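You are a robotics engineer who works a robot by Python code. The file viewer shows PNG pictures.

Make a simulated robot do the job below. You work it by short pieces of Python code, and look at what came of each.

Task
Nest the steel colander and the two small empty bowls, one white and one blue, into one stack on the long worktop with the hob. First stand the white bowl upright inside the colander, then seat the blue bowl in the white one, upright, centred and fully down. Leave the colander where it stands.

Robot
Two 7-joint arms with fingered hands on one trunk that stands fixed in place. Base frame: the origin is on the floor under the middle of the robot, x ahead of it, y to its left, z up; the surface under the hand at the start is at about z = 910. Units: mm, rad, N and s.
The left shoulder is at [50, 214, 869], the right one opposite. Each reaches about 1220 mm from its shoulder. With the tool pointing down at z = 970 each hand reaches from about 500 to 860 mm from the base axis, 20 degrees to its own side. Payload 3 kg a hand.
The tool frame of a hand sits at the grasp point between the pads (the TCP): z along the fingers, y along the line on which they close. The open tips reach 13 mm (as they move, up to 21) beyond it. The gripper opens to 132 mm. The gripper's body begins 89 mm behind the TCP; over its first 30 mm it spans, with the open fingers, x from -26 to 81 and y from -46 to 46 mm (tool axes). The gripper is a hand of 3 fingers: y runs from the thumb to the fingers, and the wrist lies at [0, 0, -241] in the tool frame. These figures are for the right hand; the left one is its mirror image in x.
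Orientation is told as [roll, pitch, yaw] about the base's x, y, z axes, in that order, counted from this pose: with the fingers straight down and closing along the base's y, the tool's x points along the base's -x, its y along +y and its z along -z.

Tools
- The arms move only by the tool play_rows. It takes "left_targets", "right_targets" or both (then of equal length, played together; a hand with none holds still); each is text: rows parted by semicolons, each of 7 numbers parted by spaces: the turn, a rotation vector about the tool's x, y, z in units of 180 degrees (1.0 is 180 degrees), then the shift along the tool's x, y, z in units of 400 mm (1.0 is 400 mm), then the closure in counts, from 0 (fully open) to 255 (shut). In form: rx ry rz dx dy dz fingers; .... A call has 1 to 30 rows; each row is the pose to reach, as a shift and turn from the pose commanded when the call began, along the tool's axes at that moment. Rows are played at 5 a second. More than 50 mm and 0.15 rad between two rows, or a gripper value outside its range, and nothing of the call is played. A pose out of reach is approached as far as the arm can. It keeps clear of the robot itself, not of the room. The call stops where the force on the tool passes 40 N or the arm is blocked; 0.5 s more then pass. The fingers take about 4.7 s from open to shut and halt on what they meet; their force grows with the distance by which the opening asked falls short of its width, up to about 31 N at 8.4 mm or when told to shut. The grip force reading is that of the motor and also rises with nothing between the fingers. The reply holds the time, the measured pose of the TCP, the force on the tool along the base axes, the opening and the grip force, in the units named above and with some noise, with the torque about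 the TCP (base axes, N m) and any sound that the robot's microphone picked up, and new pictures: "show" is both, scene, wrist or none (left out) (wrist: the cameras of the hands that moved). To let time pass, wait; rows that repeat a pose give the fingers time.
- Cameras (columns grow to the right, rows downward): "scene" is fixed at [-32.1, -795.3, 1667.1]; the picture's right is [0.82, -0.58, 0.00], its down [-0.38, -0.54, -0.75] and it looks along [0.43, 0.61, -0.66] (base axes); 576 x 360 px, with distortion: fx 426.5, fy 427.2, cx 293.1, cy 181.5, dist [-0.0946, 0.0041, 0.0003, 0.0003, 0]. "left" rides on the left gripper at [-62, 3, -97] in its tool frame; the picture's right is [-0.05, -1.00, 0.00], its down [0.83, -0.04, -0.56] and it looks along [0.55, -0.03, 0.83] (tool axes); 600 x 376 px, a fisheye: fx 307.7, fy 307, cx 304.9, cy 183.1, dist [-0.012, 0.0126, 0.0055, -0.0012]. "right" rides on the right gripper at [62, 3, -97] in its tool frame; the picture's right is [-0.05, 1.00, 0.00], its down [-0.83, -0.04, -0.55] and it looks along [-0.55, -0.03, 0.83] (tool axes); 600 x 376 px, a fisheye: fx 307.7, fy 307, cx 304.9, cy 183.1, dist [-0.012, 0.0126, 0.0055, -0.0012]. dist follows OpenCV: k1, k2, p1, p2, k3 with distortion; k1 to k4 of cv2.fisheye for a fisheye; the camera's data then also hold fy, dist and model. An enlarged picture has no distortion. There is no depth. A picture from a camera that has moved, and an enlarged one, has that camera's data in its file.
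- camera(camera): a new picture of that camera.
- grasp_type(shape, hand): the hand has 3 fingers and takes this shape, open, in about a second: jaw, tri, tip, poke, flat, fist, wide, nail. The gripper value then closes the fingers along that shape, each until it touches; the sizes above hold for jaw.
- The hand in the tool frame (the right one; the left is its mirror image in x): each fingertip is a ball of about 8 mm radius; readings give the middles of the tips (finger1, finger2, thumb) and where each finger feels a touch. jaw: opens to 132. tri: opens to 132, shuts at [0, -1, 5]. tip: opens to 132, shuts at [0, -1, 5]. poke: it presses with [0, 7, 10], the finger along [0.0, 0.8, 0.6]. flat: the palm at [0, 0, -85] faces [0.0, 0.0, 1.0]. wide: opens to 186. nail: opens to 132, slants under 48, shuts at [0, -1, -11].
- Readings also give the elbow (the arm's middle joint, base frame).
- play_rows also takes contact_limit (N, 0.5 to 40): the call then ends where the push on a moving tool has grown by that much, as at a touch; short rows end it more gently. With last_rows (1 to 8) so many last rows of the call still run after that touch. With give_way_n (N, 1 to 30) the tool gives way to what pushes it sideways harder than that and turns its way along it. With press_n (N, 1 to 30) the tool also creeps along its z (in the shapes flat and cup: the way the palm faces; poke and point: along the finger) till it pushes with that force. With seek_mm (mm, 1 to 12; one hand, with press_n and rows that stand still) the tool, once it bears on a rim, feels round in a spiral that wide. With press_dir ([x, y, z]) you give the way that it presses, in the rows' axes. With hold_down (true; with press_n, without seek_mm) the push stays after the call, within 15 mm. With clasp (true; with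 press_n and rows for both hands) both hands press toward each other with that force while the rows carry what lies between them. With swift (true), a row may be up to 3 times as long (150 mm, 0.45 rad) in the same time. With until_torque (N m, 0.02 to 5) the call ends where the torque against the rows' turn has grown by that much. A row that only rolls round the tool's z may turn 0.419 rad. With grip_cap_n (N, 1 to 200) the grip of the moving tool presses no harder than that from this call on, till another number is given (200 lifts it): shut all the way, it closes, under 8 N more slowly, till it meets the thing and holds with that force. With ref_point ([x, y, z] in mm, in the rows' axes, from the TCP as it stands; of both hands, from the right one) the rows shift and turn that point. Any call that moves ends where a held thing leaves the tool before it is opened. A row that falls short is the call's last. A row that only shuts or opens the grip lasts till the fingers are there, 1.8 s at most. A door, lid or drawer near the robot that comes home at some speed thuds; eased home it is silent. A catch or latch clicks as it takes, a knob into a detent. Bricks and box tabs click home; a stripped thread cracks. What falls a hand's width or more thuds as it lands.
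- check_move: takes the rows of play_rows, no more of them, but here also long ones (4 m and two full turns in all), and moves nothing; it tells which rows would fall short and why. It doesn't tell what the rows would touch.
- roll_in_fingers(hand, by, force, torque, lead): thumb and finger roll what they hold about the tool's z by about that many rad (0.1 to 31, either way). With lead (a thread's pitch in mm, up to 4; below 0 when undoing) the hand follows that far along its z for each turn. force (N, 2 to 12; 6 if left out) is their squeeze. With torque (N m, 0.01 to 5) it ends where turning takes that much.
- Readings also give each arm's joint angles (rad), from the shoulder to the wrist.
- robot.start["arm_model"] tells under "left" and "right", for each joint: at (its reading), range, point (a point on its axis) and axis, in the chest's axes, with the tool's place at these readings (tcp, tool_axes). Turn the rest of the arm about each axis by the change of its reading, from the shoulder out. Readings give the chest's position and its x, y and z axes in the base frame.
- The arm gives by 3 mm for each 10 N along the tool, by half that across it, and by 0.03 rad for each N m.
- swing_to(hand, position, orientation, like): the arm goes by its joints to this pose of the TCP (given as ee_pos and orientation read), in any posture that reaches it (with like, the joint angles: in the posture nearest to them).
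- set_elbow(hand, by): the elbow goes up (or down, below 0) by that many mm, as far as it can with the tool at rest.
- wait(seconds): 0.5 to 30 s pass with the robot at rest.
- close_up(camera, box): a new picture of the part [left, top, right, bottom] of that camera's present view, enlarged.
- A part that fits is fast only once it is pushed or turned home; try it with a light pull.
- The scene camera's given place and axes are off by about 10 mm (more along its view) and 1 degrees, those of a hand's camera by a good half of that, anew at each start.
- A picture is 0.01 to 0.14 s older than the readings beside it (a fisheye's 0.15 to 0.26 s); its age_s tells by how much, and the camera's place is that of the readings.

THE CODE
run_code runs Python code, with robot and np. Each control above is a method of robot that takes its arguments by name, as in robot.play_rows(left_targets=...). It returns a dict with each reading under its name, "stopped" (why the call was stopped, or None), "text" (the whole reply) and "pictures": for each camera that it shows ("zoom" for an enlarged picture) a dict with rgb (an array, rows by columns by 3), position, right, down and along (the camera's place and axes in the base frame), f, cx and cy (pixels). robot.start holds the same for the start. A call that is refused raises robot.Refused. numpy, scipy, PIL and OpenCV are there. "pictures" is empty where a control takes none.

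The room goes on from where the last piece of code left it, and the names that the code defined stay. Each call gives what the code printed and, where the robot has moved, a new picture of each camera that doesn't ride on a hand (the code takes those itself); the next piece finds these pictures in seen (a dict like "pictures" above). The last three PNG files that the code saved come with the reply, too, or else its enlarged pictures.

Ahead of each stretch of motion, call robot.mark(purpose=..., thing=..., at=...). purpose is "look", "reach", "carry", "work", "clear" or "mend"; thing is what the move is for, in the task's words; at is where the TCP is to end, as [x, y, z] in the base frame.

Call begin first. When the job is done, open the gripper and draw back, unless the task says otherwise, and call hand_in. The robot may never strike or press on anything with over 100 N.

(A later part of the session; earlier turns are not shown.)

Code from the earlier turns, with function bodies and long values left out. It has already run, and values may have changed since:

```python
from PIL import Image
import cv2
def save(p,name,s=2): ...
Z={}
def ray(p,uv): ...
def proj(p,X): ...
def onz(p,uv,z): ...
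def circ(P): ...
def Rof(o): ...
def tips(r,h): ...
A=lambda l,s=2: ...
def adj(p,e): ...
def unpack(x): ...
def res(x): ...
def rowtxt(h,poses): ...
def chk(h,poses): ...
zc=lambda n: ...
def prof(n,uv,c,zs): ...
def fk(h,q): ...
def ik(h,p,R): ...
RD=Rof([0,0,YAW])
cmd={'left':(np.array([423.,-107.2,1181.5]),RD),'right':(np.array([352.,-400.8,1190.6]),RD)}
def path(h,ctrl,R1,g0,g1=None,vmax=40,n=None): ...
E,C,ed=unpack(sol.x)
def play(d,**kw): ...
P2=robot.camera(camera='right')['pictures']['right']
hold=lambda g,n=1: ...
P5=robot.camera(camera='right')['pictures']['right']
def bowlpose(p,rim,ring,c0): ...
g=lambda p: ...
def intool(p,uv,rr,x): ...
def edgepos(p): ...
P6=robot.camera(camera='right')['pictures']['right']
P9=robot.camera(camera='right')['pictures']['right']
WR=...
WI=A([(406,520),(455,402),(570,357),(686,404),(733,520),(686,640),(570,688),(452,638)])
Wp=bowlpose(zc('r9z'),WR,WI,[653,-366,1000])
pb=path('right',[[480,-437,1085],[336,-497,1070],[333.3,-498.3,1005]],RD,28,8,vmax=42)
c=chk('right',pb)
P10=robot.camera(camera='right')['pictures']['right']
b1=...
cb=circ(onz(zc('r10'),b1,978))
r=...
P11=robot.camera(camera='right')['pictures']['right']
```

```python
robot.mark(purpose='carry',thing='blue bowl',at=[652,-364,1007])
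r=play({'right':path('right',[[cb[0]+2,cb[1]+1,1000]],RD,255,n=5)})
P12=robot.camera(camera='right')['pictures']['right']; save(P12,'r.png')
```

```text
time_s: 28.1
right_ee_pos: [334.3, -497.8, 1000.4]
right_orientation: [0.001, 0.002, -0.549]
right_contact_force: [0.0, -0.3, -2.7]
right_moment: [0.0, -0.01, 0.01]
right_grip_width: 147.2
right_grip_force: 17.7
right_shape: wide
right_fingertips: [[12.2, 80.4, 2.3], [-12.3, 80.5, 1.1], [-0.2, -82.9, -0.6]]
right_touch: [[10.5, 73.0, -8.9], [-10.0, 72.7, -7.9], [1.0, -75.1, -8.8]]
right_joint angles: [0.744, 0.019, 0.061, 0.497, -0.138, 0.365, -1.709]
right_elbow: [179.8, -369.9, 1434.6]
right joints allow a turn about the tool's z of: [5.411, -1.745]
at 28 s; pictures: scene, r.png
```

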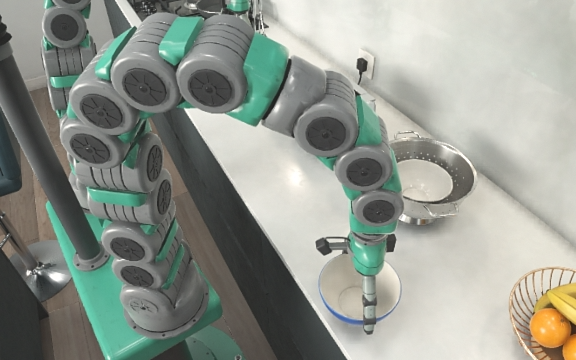

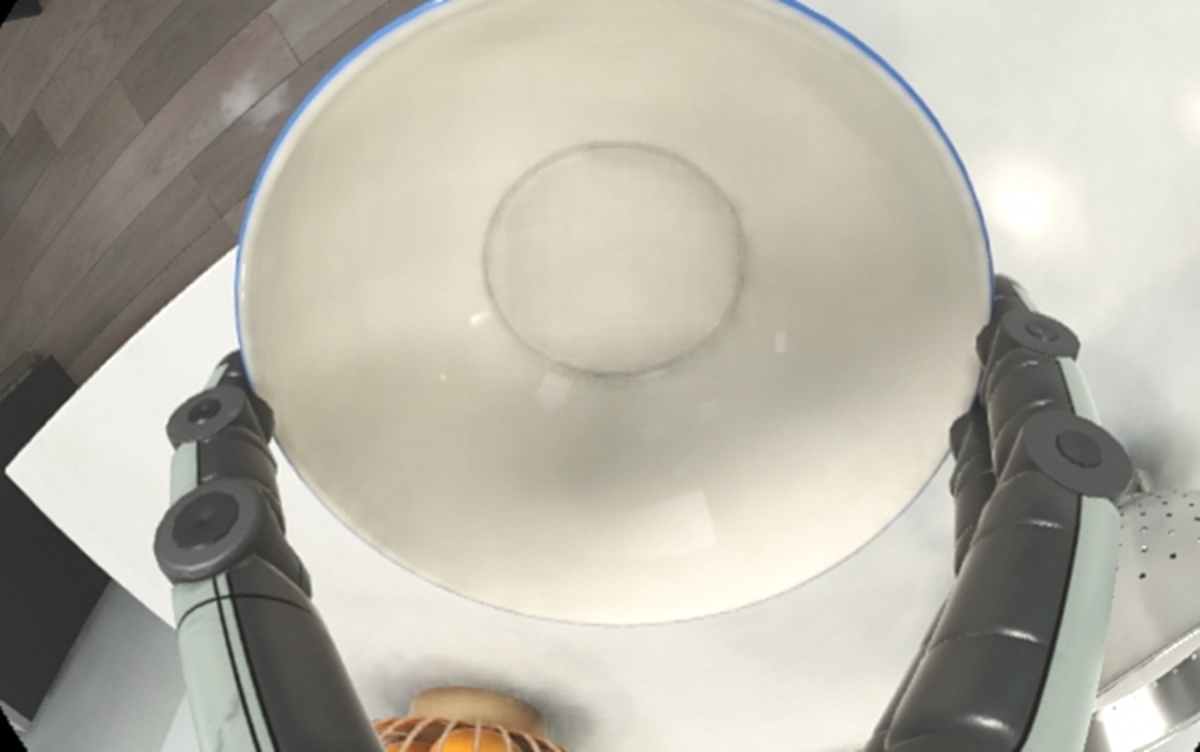

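```python
pc=path('right',[[345,-493,1105],[440,-453,1120],[590,-390,1118],[652,-363.5,1085]],RD,255,vmax=30)
c=chk('right',pc); print(c['text']); print(np.array([p[0] for p in pc]).round())
if 'every row' in c['text']: r=play({'right':pc})
P13=robot.camera(camera='right')['pictures']['right']; save(P13,'r.png')
Z['s5']=robot.close_up(camera='scene',box=[355,90,500,235])['pictures']['zoom']; save(Z['s5'],'s2.png')
```

```text
every row is in reach
right fingertips at the last pose, as now bent (base frame): [[684.0, -289.0, 1083.0], [704.0, -302.0, 1084.0], [609.0, -434.0, 1085.0]]
[[ 335. -497. 1003.]
 [ 336. -497. 1012.]
 [ 339. -496. 1028.]
 [ 343. -494. 1049.]
 [ 352. -490. 1076.]
 [ 368. -483. 1100.]
 [ 392. -473. 1112.]
 [ 420. -462. 1116.]
 [ 447. -450. 1118.]
 [ 475. -438. 1119.]
 [ 502. -427. 1119.]
 [ 530. -415. 1118.]
 [ 557. -404. 1116.]
 [ 584. -392. 1111.]
 [ 609. -382. 1103.]
 [ 628. -374. 1096.]
 [ 642. -368. 1090.]
 [ 649. -365. 1086.]
 [ 652. -364. 1085.]]
time_s: 32.3
right_ee_pos: [651.6, -362.5, 1086.8]
right_orientation: [0.0, 0.001, -0.548]
right_contact_force: [0.2, -0.6, -3.7]
right_moment: [0.01, 0.04, -0.02]
right_grip_width: 147.2
right_grip_force: 18.3
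right_shape: wide
right_fingertips: [[12.2, 80.4, 2.3], [-12.3, 80.5, 1.1], [-0.2, -82.9, -0.6]]
right_touch: [[10.7, 72.3, -9.0], [-10.8, 72.8, -9.0], [1.2, -74.4, -9.5]]
right_joint angles: [0.407, 0.206, -0.101, 0.192, 0.166, 0.581, -1.283]
right_elbow: [409.9, -298.0, 1398.6]
right joints allow a turn about the tool's z of: [4.189, -1.745]
at 32 s; pictures: scene, r.png, s2.png
```

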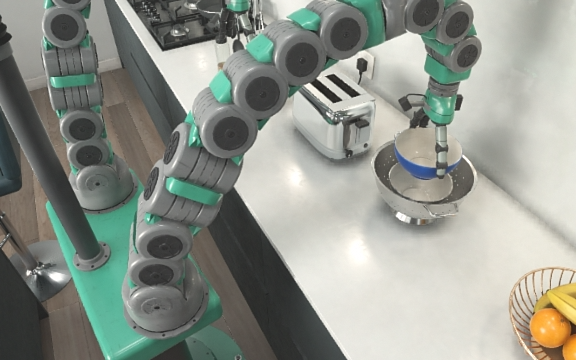

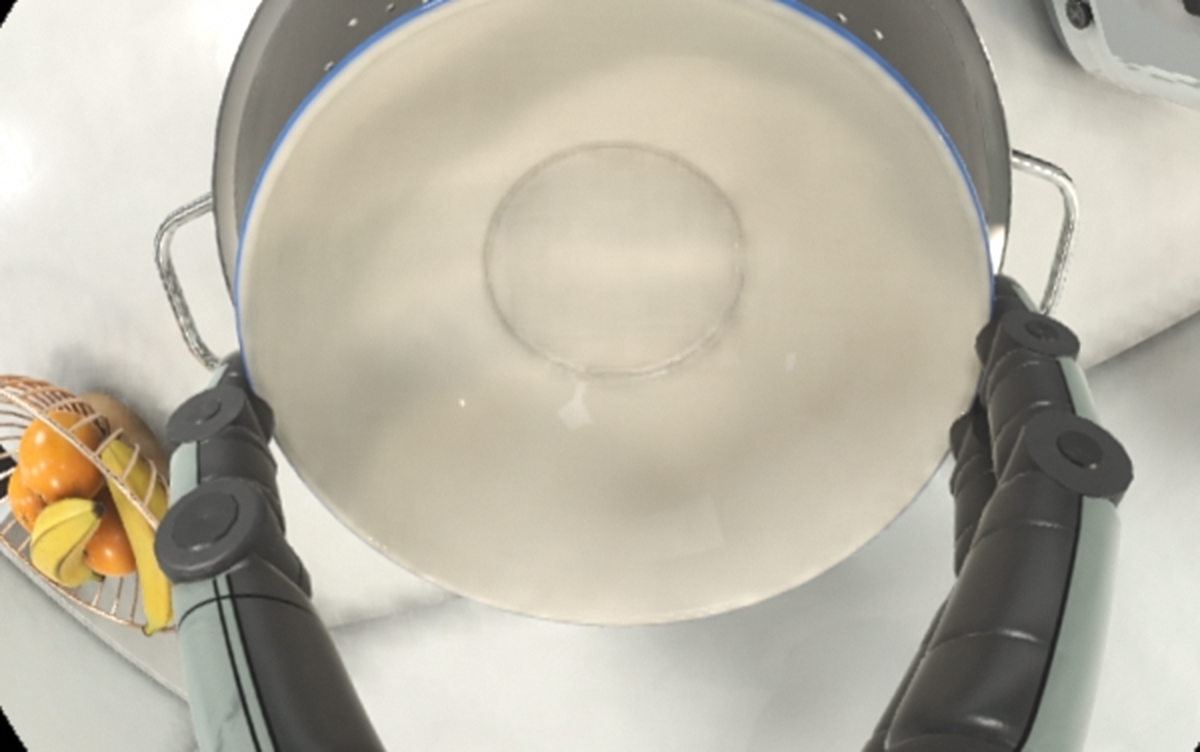

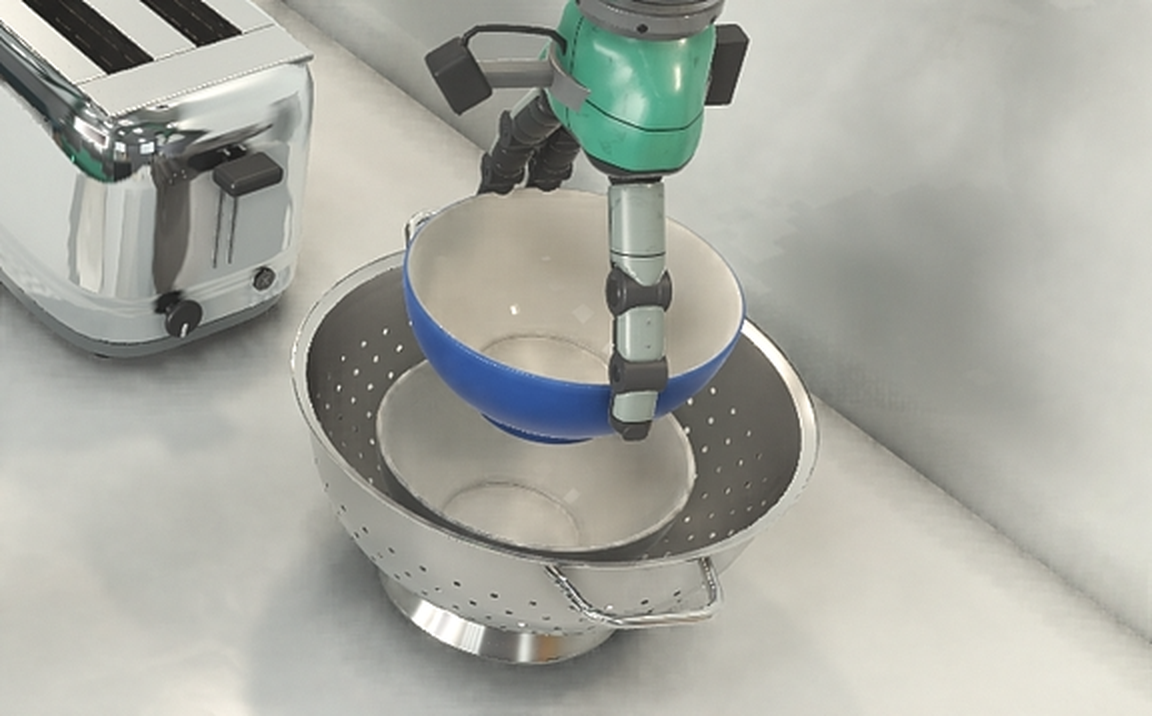

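```python
q=adj(P13,E['r'])
br=A([(234,295),(250,192),(315,88),(425,4),(797,2),(895,71),(965,167),(994,275),(935,470),(830,564),(725,612),(618,626),(497,610),(397,566),(312,494)])
bi=A([(484,257),(518,180),(612,143),(700,175),(745,262),(708,338),(614,375),(521,339)])
Bp=bowlpose(q,br,bi,[653,-364,1095]);print(Bp)
print('blue',circ(onz(q,br,1086.8+8.5)))
print('col now',circ(onz(q,A([(262,2),(237,55),(219,120),(212,190),(217,250),(228,290),(963,3),(989,55),(1005,110),(1012,175),(1007,240)]),1034)))
q9=adj(P9,E['r'])
print('col then',circ(onz(q9,A([(236,2),(206,70),(188,180),(200,300),(250,403),(340,489),(450,552),(600,582),(750,565),(880,496),(970,405),(1030,270),(1039,170),(1022,70),(992,3)]),1034)))
for z in(1001,1003): print('white',circ(onz(zc('r9z'),WR,z)),circ(onz(zc('r9z'),WI,z-58)))
print('scene blue',circ(onz(zc('s5'),A([(403,266),(420,225),(470,197),(530,189),(590,192),(690,226),(733,268),(747,308),(730,348),(690,372),(590,385),(510,369),(440,328)]),1095.5)))
print('scene white',circ(onz(zc('s5'),A([(377,422),(392,385),(420,362),(680,422),(696,470),(680,512),(640,538),(570,550),(490,537),(430,505),(390,463)]),1001)))
```

```text
(array([ 652.751, -363.887, 1096.233,   -0.005,   -0.001]), np.float64(0.42))
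blue [ 653.56027271 -364.74960534   75.9586537     0.41031151]
col now [ 654.41392717 -366.28667908  121.40235556    0.29901388]
col then [ 654.73452815 -365.55674048  123.20620025    0.91214997]
white [ 653.69378639 -364.02841479   75.75296032    0.3526871 ] [ 653.03858855 -363.4226045    34.94377047    0.14712045]
white [ 653.03593953 -363.57224845   74.87990089    0.34862235] [ 652.55119368 -363.08594204   34.64192541    0.14584962]
scene blue [ 655.18928449 -363.75988159   74.75061817    1.1009892 ]
scene white [ 653.71247345 -366.56732983   74.86379288    0.34671413]
at 32 s; pictures: none, as the robot has not moved
```

```python
r=play({'right':path('right',[[652,-364.7,1017]],RD,255,vmax=20)})
if not r['stopped']:
    p0=cmd['right'][0]
    r=play({'right':[(p0-[0,0,2*i],RD,255) for i in range(1,11)]},contact_limit=4.0)
P14=robot.camera(camera='right')['pictures']['right']; save(P14,'r.png')
Z['s5']=robot.close_up(camera='scene',box=[380,135,470,215])['pictures']['zoom']; save(Z['s5'],'s2.png')
```

```text
time_s: 33.8
right_ee_pos: [653.0, -366.3, 1017.2]
right_orientation: [0.002, 0.0, -0.547]
right_contact_force: [-0.1, 0.1, -3.4]
right_moment: [0.01, -0.03, 0.01]
right_grip_width: 147.2
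right_grip_force: 18.0
right_shape: wide
right_fingertips: [[12.2, 80.4, 2.3], [-12.3, 80.5, 1.1], [-0.2, -82.9, -0.6]]
right_touch: [[10.9, 72.2, -8.6], [-10.1, 72.6, -9.1], [0.5, -75.4, -8.7]]
right_joint angles: [0.391, 0.206, -0.103, 0.251, 0.168, 0.503, -1.302]
right_elbow: [419.9, -299.0, 1378.6]
right joints allow a turn about the tool's z of: [4.189, -1.745]
time_s: 35.1
right_ee_pos: [651.8, -365.0, 1015.8]
right_orientation: [0.002, 0.0, -0.547]
right_contact_force: [-0.7, 0.0, -1.8]
right_moment: [0.01, 0.01, -0.01]
right_grip_width: 147.5
right_grip_force: 17.6
right_shape: wide
right_fingertips: [[12.2, 80.4, 2.3], [-12.3, 80.5, 1.1], [-0.2, -82.9, -0.6]]
right_touch: [[10.2, 73.2, -9.4], [-9.3, 73.8, -8.9], [0.6, -74.9, -9.3]]
right_joint angles: [0.389, 0.206, -0.103, 0.253, 0.168, 0.501, -1.302]
right_elbow: [422.4, -298.0, 1373.0]
right joints allow a turn about the tool's z of: [4.189, -1.745]
stopped in row 4 (right hand): the force on the tool changed by as much as was asked; the commanded pose now lies on the row's line, as far along as the tool got
at 35 s; pictures: scene, r.png, s2.png
```

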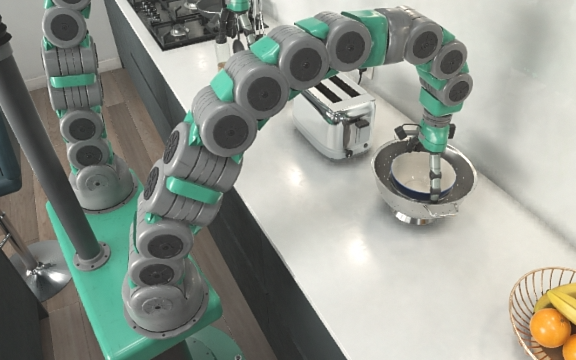

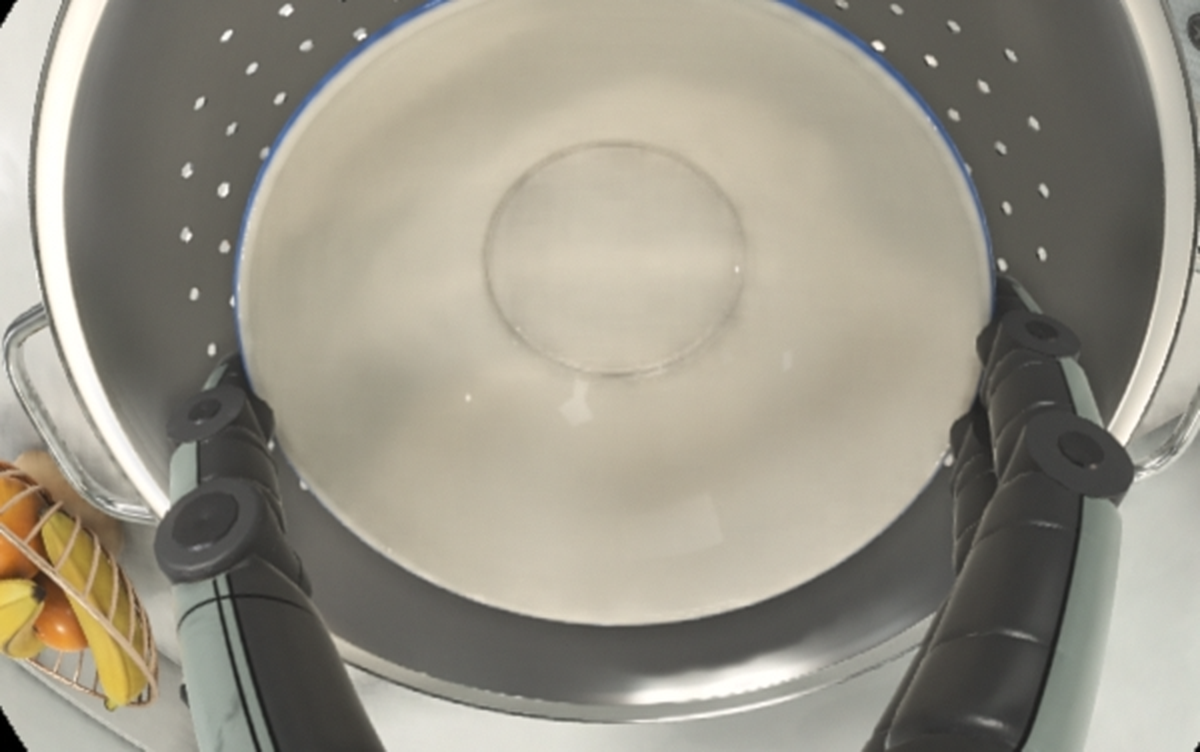

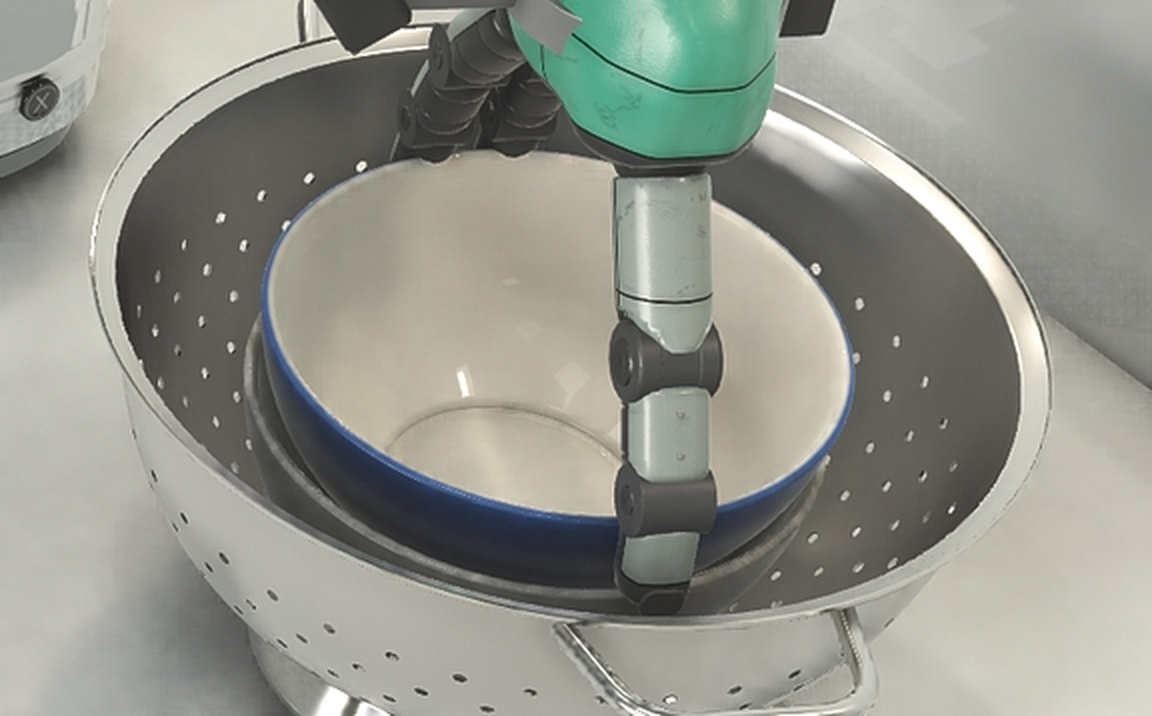

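```python
cmd['right']=(np.array([652,-364.7,1015.5]),RD)
r=play({'right':hold(255,7)},press_n=5)
P15=robot.camera(camera='right')['pictures']['right']; save(P15,'r.png')
Z['s5']=robot.close_up(camera='scene',box=[380,135,470,215])['pictures']['zoom']; save(Z['s5'],'s2.png')
```

```text
time_s: 36.6
right_ee_pos: [651.4, -364.8, 1015.5]
right_orientation: [0.002, 0.0, -0.547]
right_contact_force: [0.2, -1.3, 2.5]
right_mean force: [0.39, -0.7, 1.38]
right_moment: [-0.04, 0.06, -0.01]
right_grip_width: 147.5
right_grip_force: 18.2
right_shape: wide
right_fingertips: [[12.3, 80.9, 1.0], [-12.1, 81.2, 1.4], [-0.6, -81.7, 0.2]]
right_touch: [[10.4, 73.2, -10.3], [-10.7, 72.9, -9.6], [1.0, -74.9, -9.4]]
right_joint angles: [0.389, 0.206, -0.103, 0.253, 0.168, 0.501, -1.302]
right_elbow: [422.4, -298.0, 1373.0]
right joints allow a turn about the tool's z of: [4.189, -1.745]
at 37 s; pictures: scene, r.png, s2.png
```

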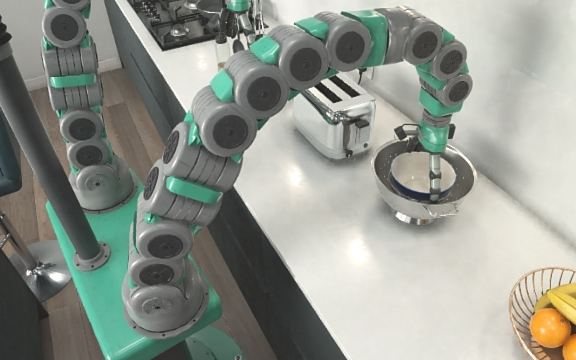

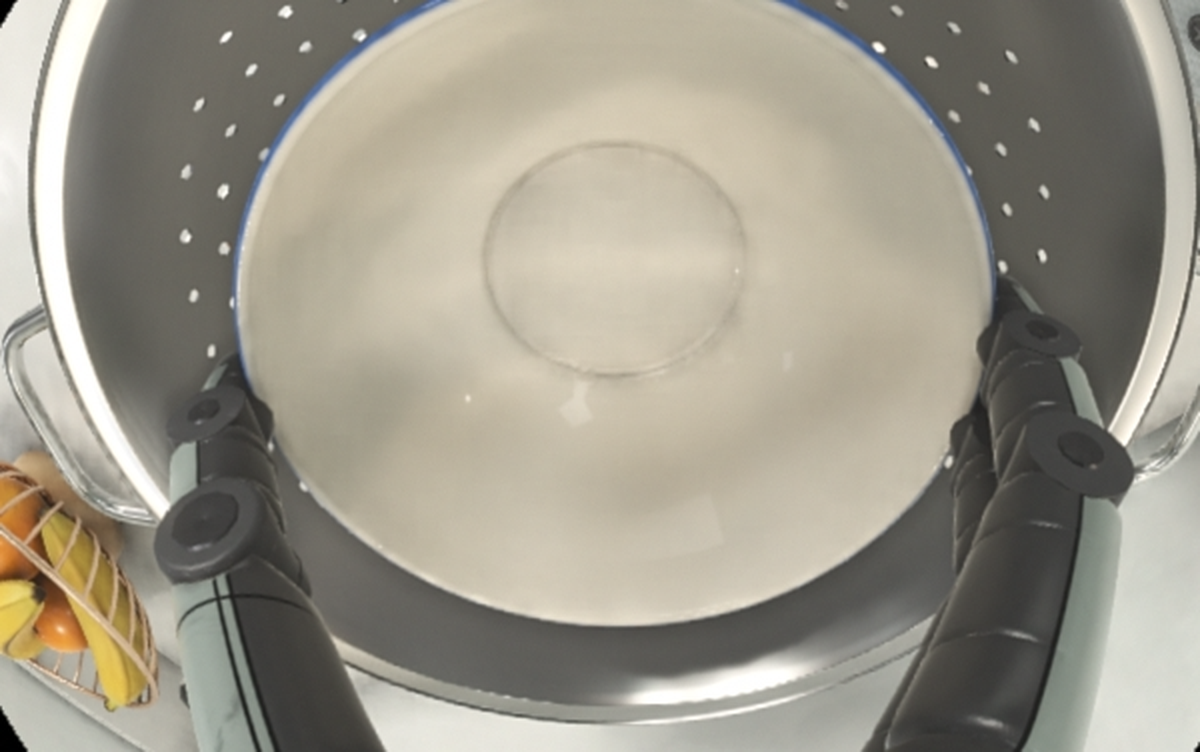

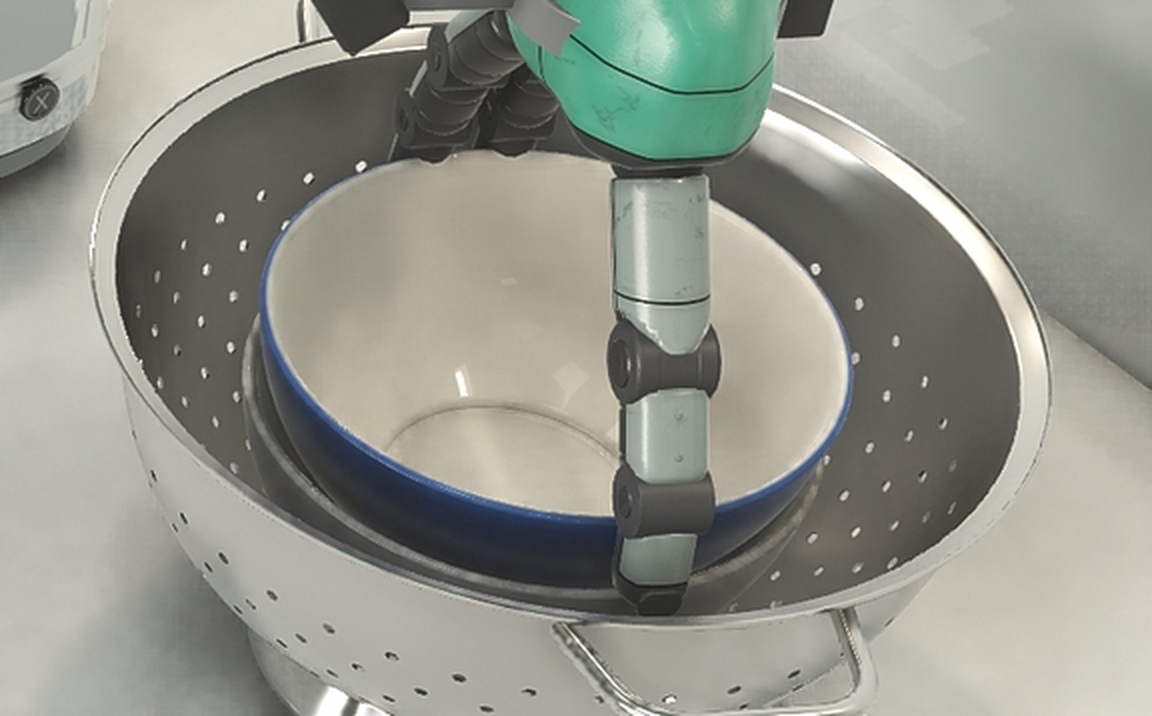

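```python
robot.mark(purpose='clear',thing='blue bowl',at=[652,-365,1085])
cmd['right']=(np.array([652,-364.7,1014.5]),RD)
r=play({'right':hold(28,1)})
if r['right_grip_width']>160:
    r=play({'right':path('right',[[652,-364.7,1085]],RD,28,vmax=28)})
P16=robot.camera(camera='right')['pictures']['right']; save(P16,'r.png')
Z['s6']=robot.close_up(camera='scene',box=[380,135,470,215])['pictures']['zoom']; save(Z['s6'],'s2.png')
Z['r16z']=robot.close_up(camera='right',box=[160,0,460,250])['pictures']['zoom']; save(Z['r16z'],'z.png')
```

```text
time_s: 38.2
right_ee_pos: [651.3, -364.9, 1015.6]
right_orientation: [0.002, 0.0, -0.547]
right_contact_force: [0.2, 0.6, -0.2]
right_mean force: [-0.02, 0.02, -0.52]
right_moment: [-0.01, -0.01, -0.01]
right_grip_width: 166.3
right_grip_force: 0.1
right_shape: wide
right_fingertips: [[11.9, 91.0, -6.6], [-12.6, 91.0, -5.5], [0.4, -92.7, -7.3]]
right_joint angles: [0.389, 0.206, -0.101, 0.253, 0.166, 0.501, -1.302]
right_elbow: [417.7, -298.7, 1377.0]
right joints allow a turn about the tool's z of: [4.189, -1.745]
time_s: 39.5
right_ee_pos: [651.2, -364.3, 1083.6]
right_orientation: [0.002, 0.0, -0.547]
right_contact_force: [-0.5, 0.4, -0.1]
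right_moment: [0.03, 0.0, 0.0]
right_grip_width: 165.5
right_grip_force: 0.0
right_shape: wide
right_fingertips: [[12.3, 91.3, -6.2], [-12.6, 91.0, -5.5], [0.4, -92.7, -7.3]]
right_joint angles: [0.393, 0.206, -0.091, 0.195, 0.15, 0.576, -1.283]
right_elbow: [409.7, -302.2, 1397.6]
right joints allow a turn about the tool's z of: [4.189, -1.745]
at 39 s; pictures: scene, r.png, s2.png, z.png
```

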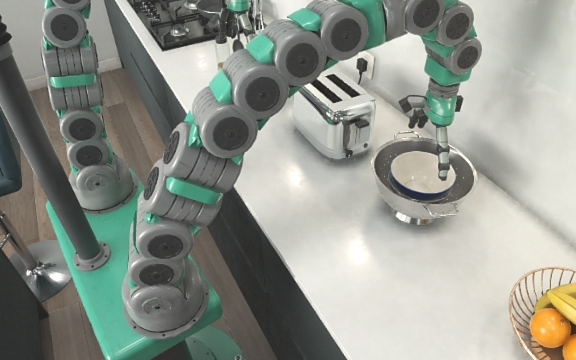

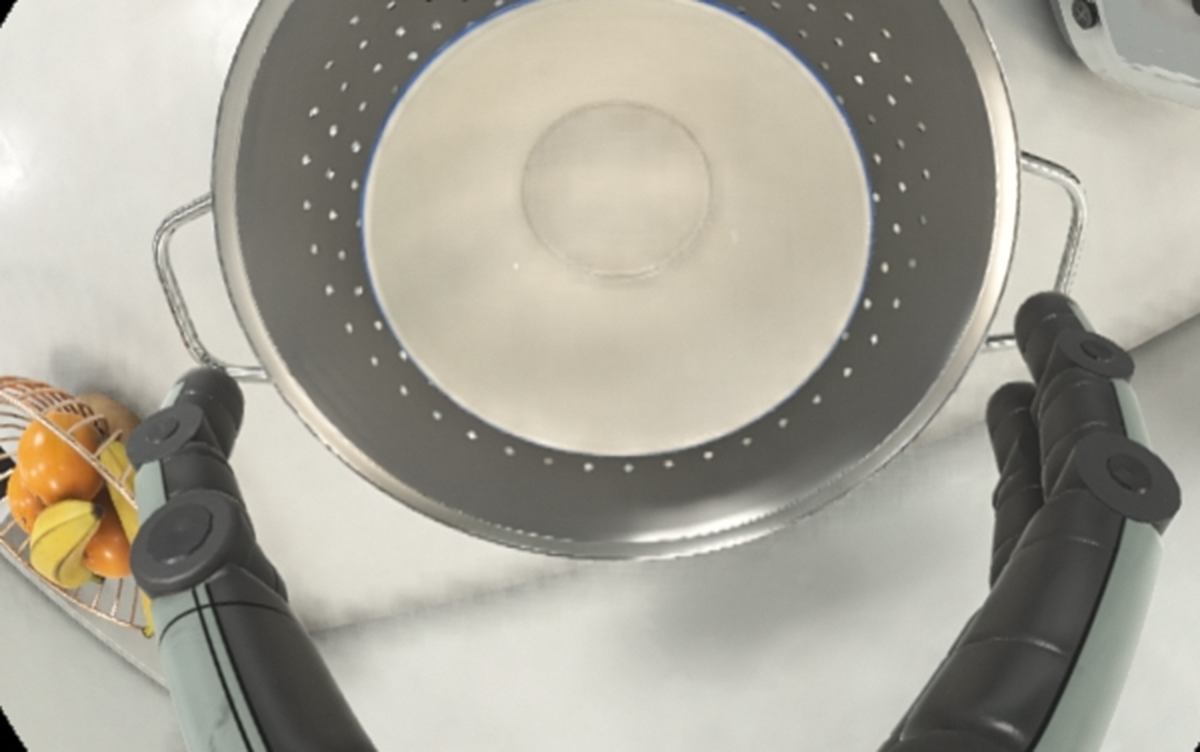

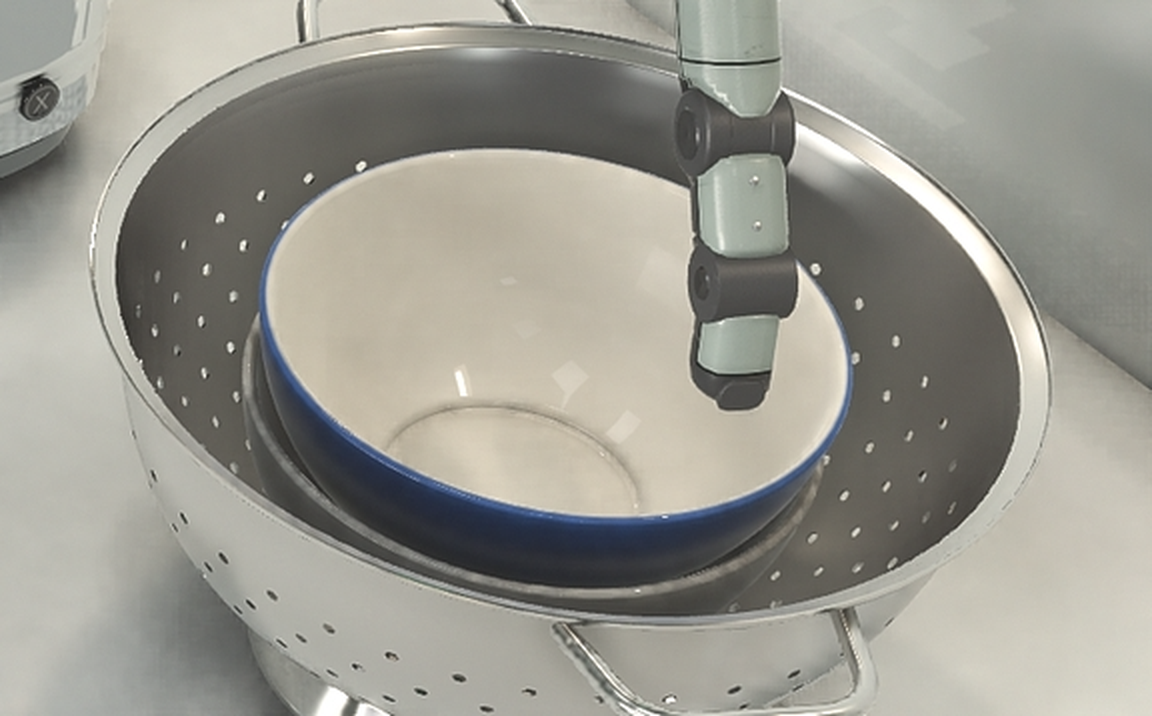

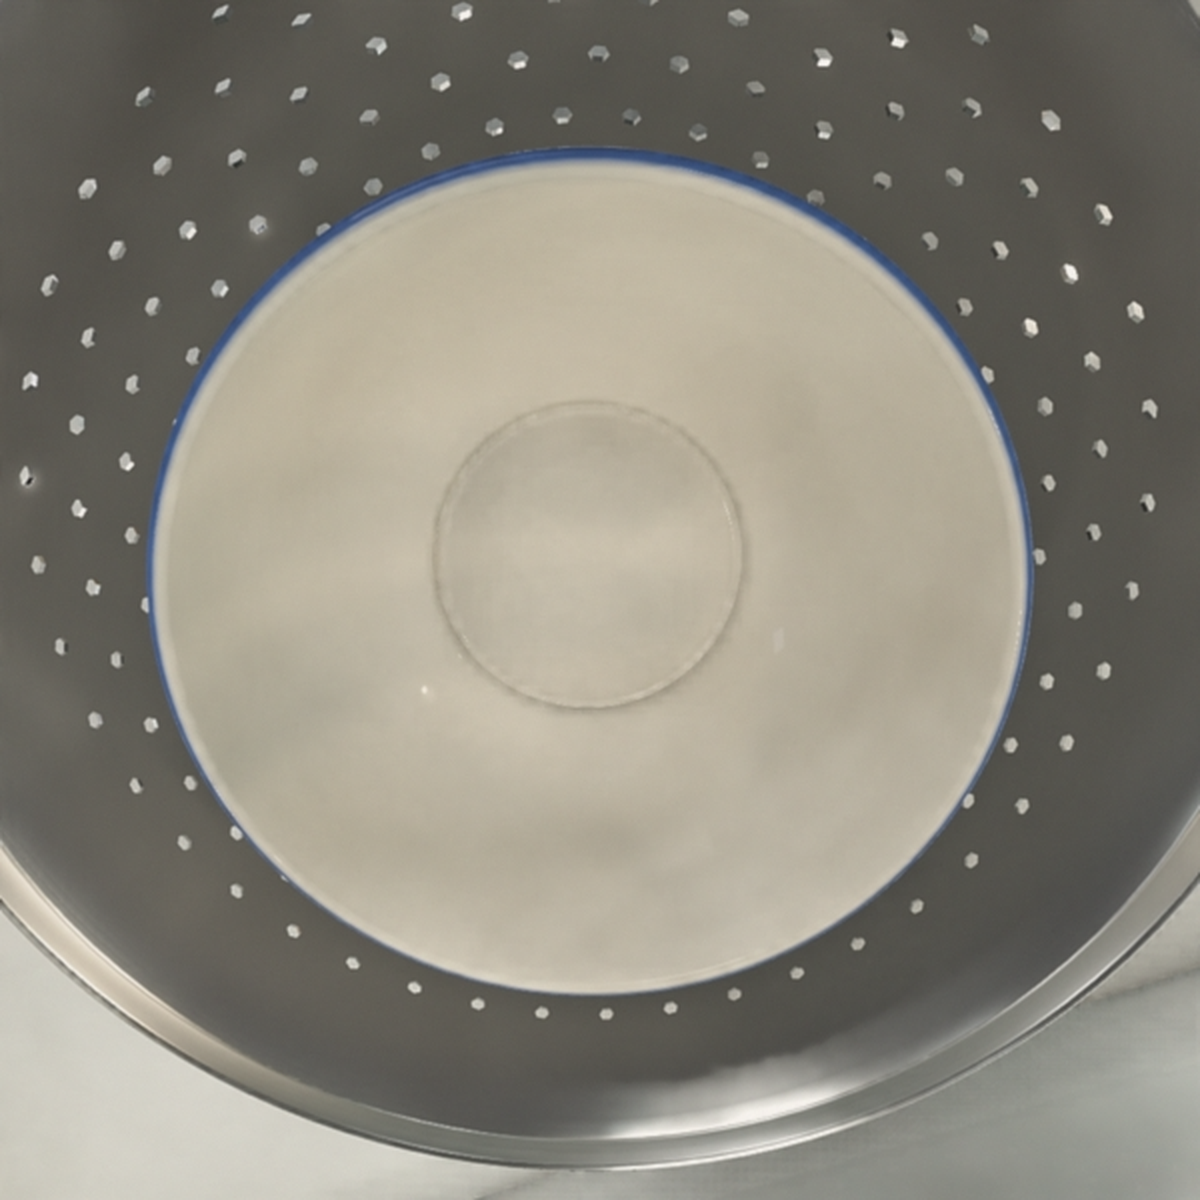

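```python
BR=A([(146,580),(175,425),(245,305),(350,212),(470,161),(595,146),(720,166),(840,220),(950,320),(1012,440),(1034,580),(1008,720),(940,835),(840,925),(720,978),(590,996),(460,976),(340,922),(240,830),(172,710)])
BI=A([(435,555),(482,444),(590,401),(700,446),(744,555),(700,665),(590,709),(480,664)])
print('blue',bowlpose(zc('r16z'),BR,BI,[653,-364,1024]),'white',Wp)
sbr=A([(259,295),(285,226),(360,172),(480,147),(590,158),(685,187),(820,288),(853,370),(835,440),(770,492),(650,521),(520,510),(400,468),(300,385)])
swr=A([(243,380),(252,325),(260,440),(320,512),(420,570),(560,599),(680,592),(770,550),(820,490)])
print('scene blue',circ(onz(zc('s6'),sbr,1023.5)),'white',circ(onz(zc('s6'),swr,1001)))
Z['sc2']=robot.close_up(camera='scene',box=[360,120,490,235])['pictures']['zoom']
a=g(Z['sc'])[265:335,150:400];b=g(Z['sc2'])[265:335,150:400];print('colander shift px',cv2.phaseCorrelate(a,b))
```

```text
blue (array([ 653.446, -365.107, 1025.898,    0.019,   -0.001]), np.float64(0.24)) white (array([ 653.048, -364.105, 1003.19 ,    0.018,    0.005]), np.float64(0.39))
scene blue [ 655.93702678 -365.25262594   74.8621744     0.43123449] white [ 650.11339262 -367.5349694    74.77992227    0.4617829 ]
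colander shift px ((-0.09110928509784344, -0.18712520885197392), 0.9259475479125977)
at 39 s; pictures: 109_zoom.png
```

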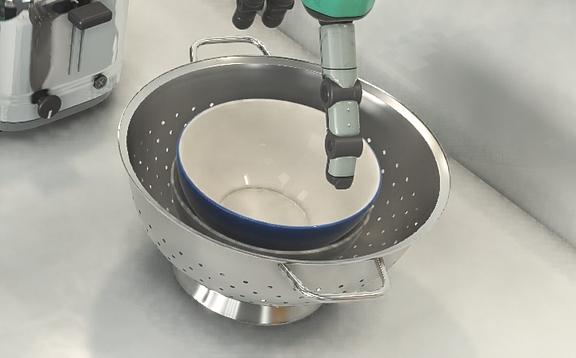

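```python
Z['s7']=robot.close_up(camera='scene',box=[355,90,500,235])['pictures']['zoom']
cr_=lambda p:cv2.resize(p['rgb'].astype(np.uint8)[140:295,170:370],None,fx=5,fy=5,interpolation=cv2.INTER_CUBIC)
th=np.linspace(0,2*np.pi,48,endpoint=False)
def ring(c,r_): return np.c_[c[0]+r_*np.cos(th),c[1]+r_*np.sin(th),np.full(len(th),c[2])]
ims=[]
for n in('s3','s7'):
    im=cr_(Z[n])
    for u in (proj(zc(n),ring([653.7,-366.6,1001],75))-[170,140])*5: cv2.circle(im,tuple(int(a) for a in u),2,(255,0,0),-1)
    ims.append(im)
Image.fromarray(np.vstack(ims)).save('cmp.png')
Z['s8']=robot.close_up(camera='scene',box=[385,160,455,205])['pictures']['zoom']
Image.fromarray(cv2.resize((255*(Z['s8']['rgb']/255.)**0.6).astype(np.uint8),None,fx=2,fy=2,interpolation=cv2.INTER_CUBIC)).save('z.png')
```

```text
at 39 s; pictures: cmp.png, z.png
```

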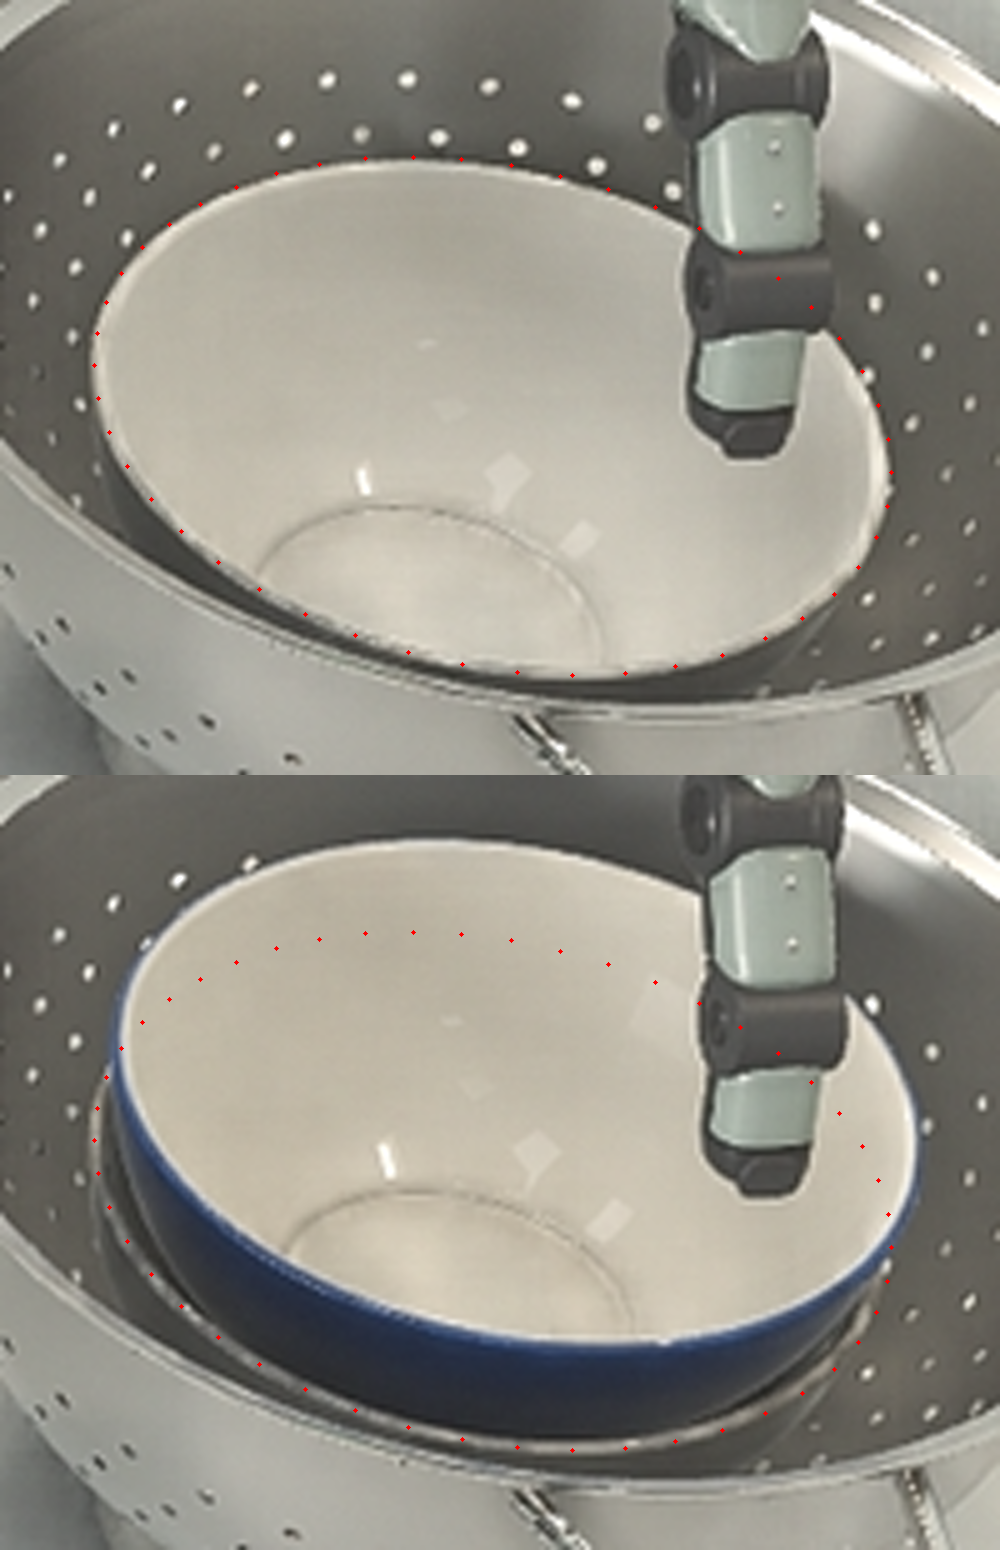

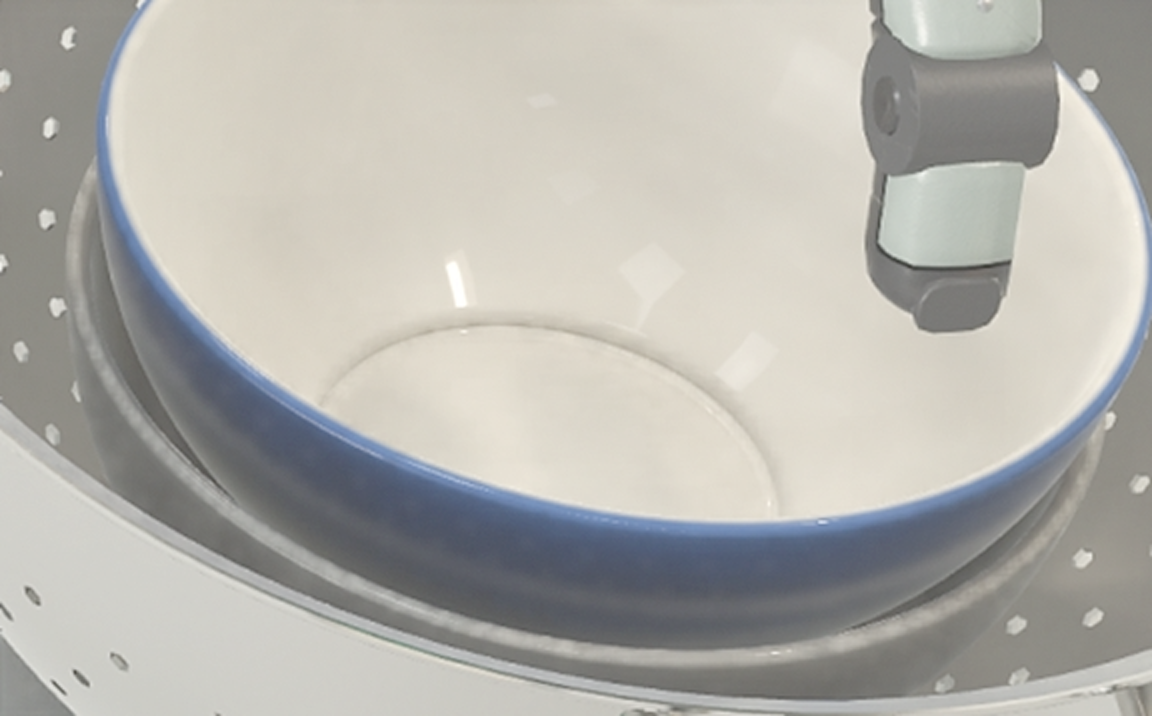

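```python
c=np.array([655.2,-363.8])
ft=A([(484,420),(510,437),(550,444),(592,439)])
for z in(1025,1027,1029): print(z,np.linalg.norm(onz(zc('s3'),ft,z)[:,:2]-c,axis=1).round(1))
ims=[]
for P in(P2,P5,P6):
    im=cv2.resize((255*(P['rgb'][205:365,0:85]/255.)**0.7).astype(np.uint8),None,fx=6,fy=6,interpolation=cv2.INTER_CUBIC)
    ims.append(im)
Image.fromarray(np.hstack(ims)).save('cmp.png')
```

```text
1025 [34.6 34.7 32.5 33.2]
1027 [36.4 37.  34.8 34.8]
1029 [38.2 39.3 37.2 36.4]
at 39 s; pictures: cmp.png
```

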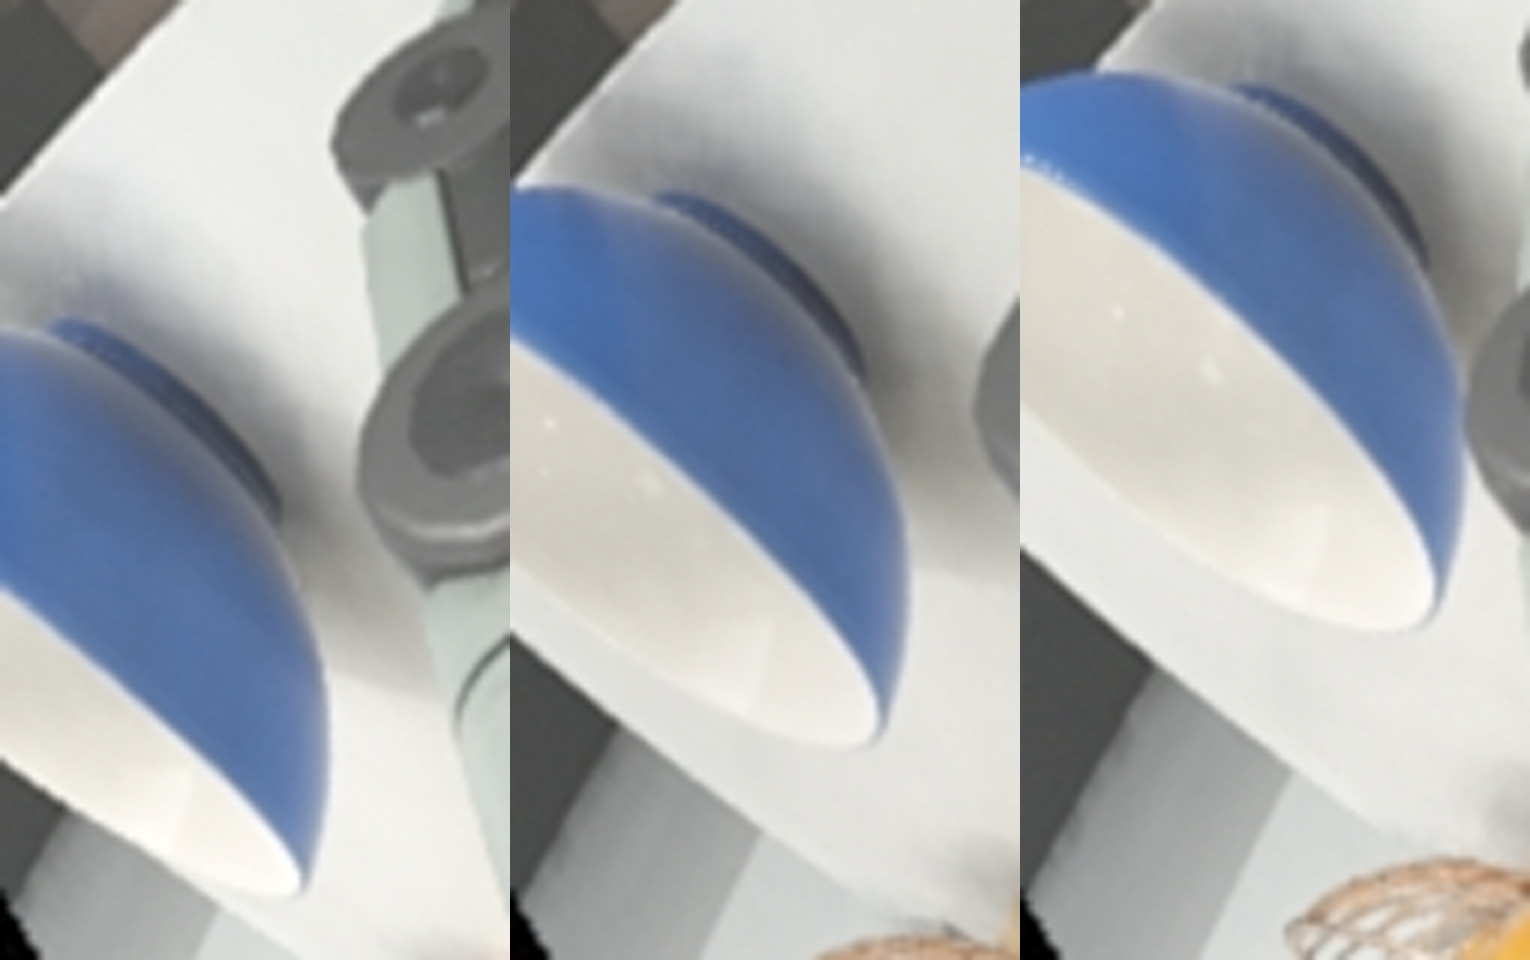

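```python
robot.mark(purpose='clear',thing='blue bowl',at=[490,-345,1160])
pe=path('right',[[490,-345,1160]],RD,28,0,vmax=40)
c=chk('right',pe); print(c['text'])
if 'every row' in c['text']: r=play({'right':pe})
Z['sc3']=robot.close_up(camera='scene',box=[360,120,490,235])['pictures']['zoom']; save(Z['sc3'],'s2.png')
Z['re']=robot.close_up(camera='right',box=[260,120,460,300])['pictures']['zoom']; save(Z['re'],'z.png')
```

```text
every row is in reach
right fingertips at the last pose, as now bent (base frame): [[527.0, -261.0, 1165.0], [548.0, -274.0, 1165.0], [442.0, -423.0, 1166.0]]
time_s: 41.3
right_ee_pos: [489.4, -344.1, 1160.9]
right_orientation: [0.001, -0.003, -0.548]
right_contact_force: [-0.5, -0.6, -1.4]
right_moment: [-0.02, 0.02, -0.01]
right_grip_width: 184.9
right_grip_force: 0.0
right_shape: wide
right_fingertips: [[12.1, 101.1, -12.5], [-11.5, 102.2, -12.5], [-1.0, -101.8, -15.0]]
right_joint angles: [0.38, 0.054, -0.056, 0.319, 0.113, 0.565, -1.368]
right_elbow: [253.4, -260.8, 1478.3]
right joints allow a turn about the tool's z of: [4.712, -1.92]
at 41 s; pictures: scene, s2.png, z.png
```

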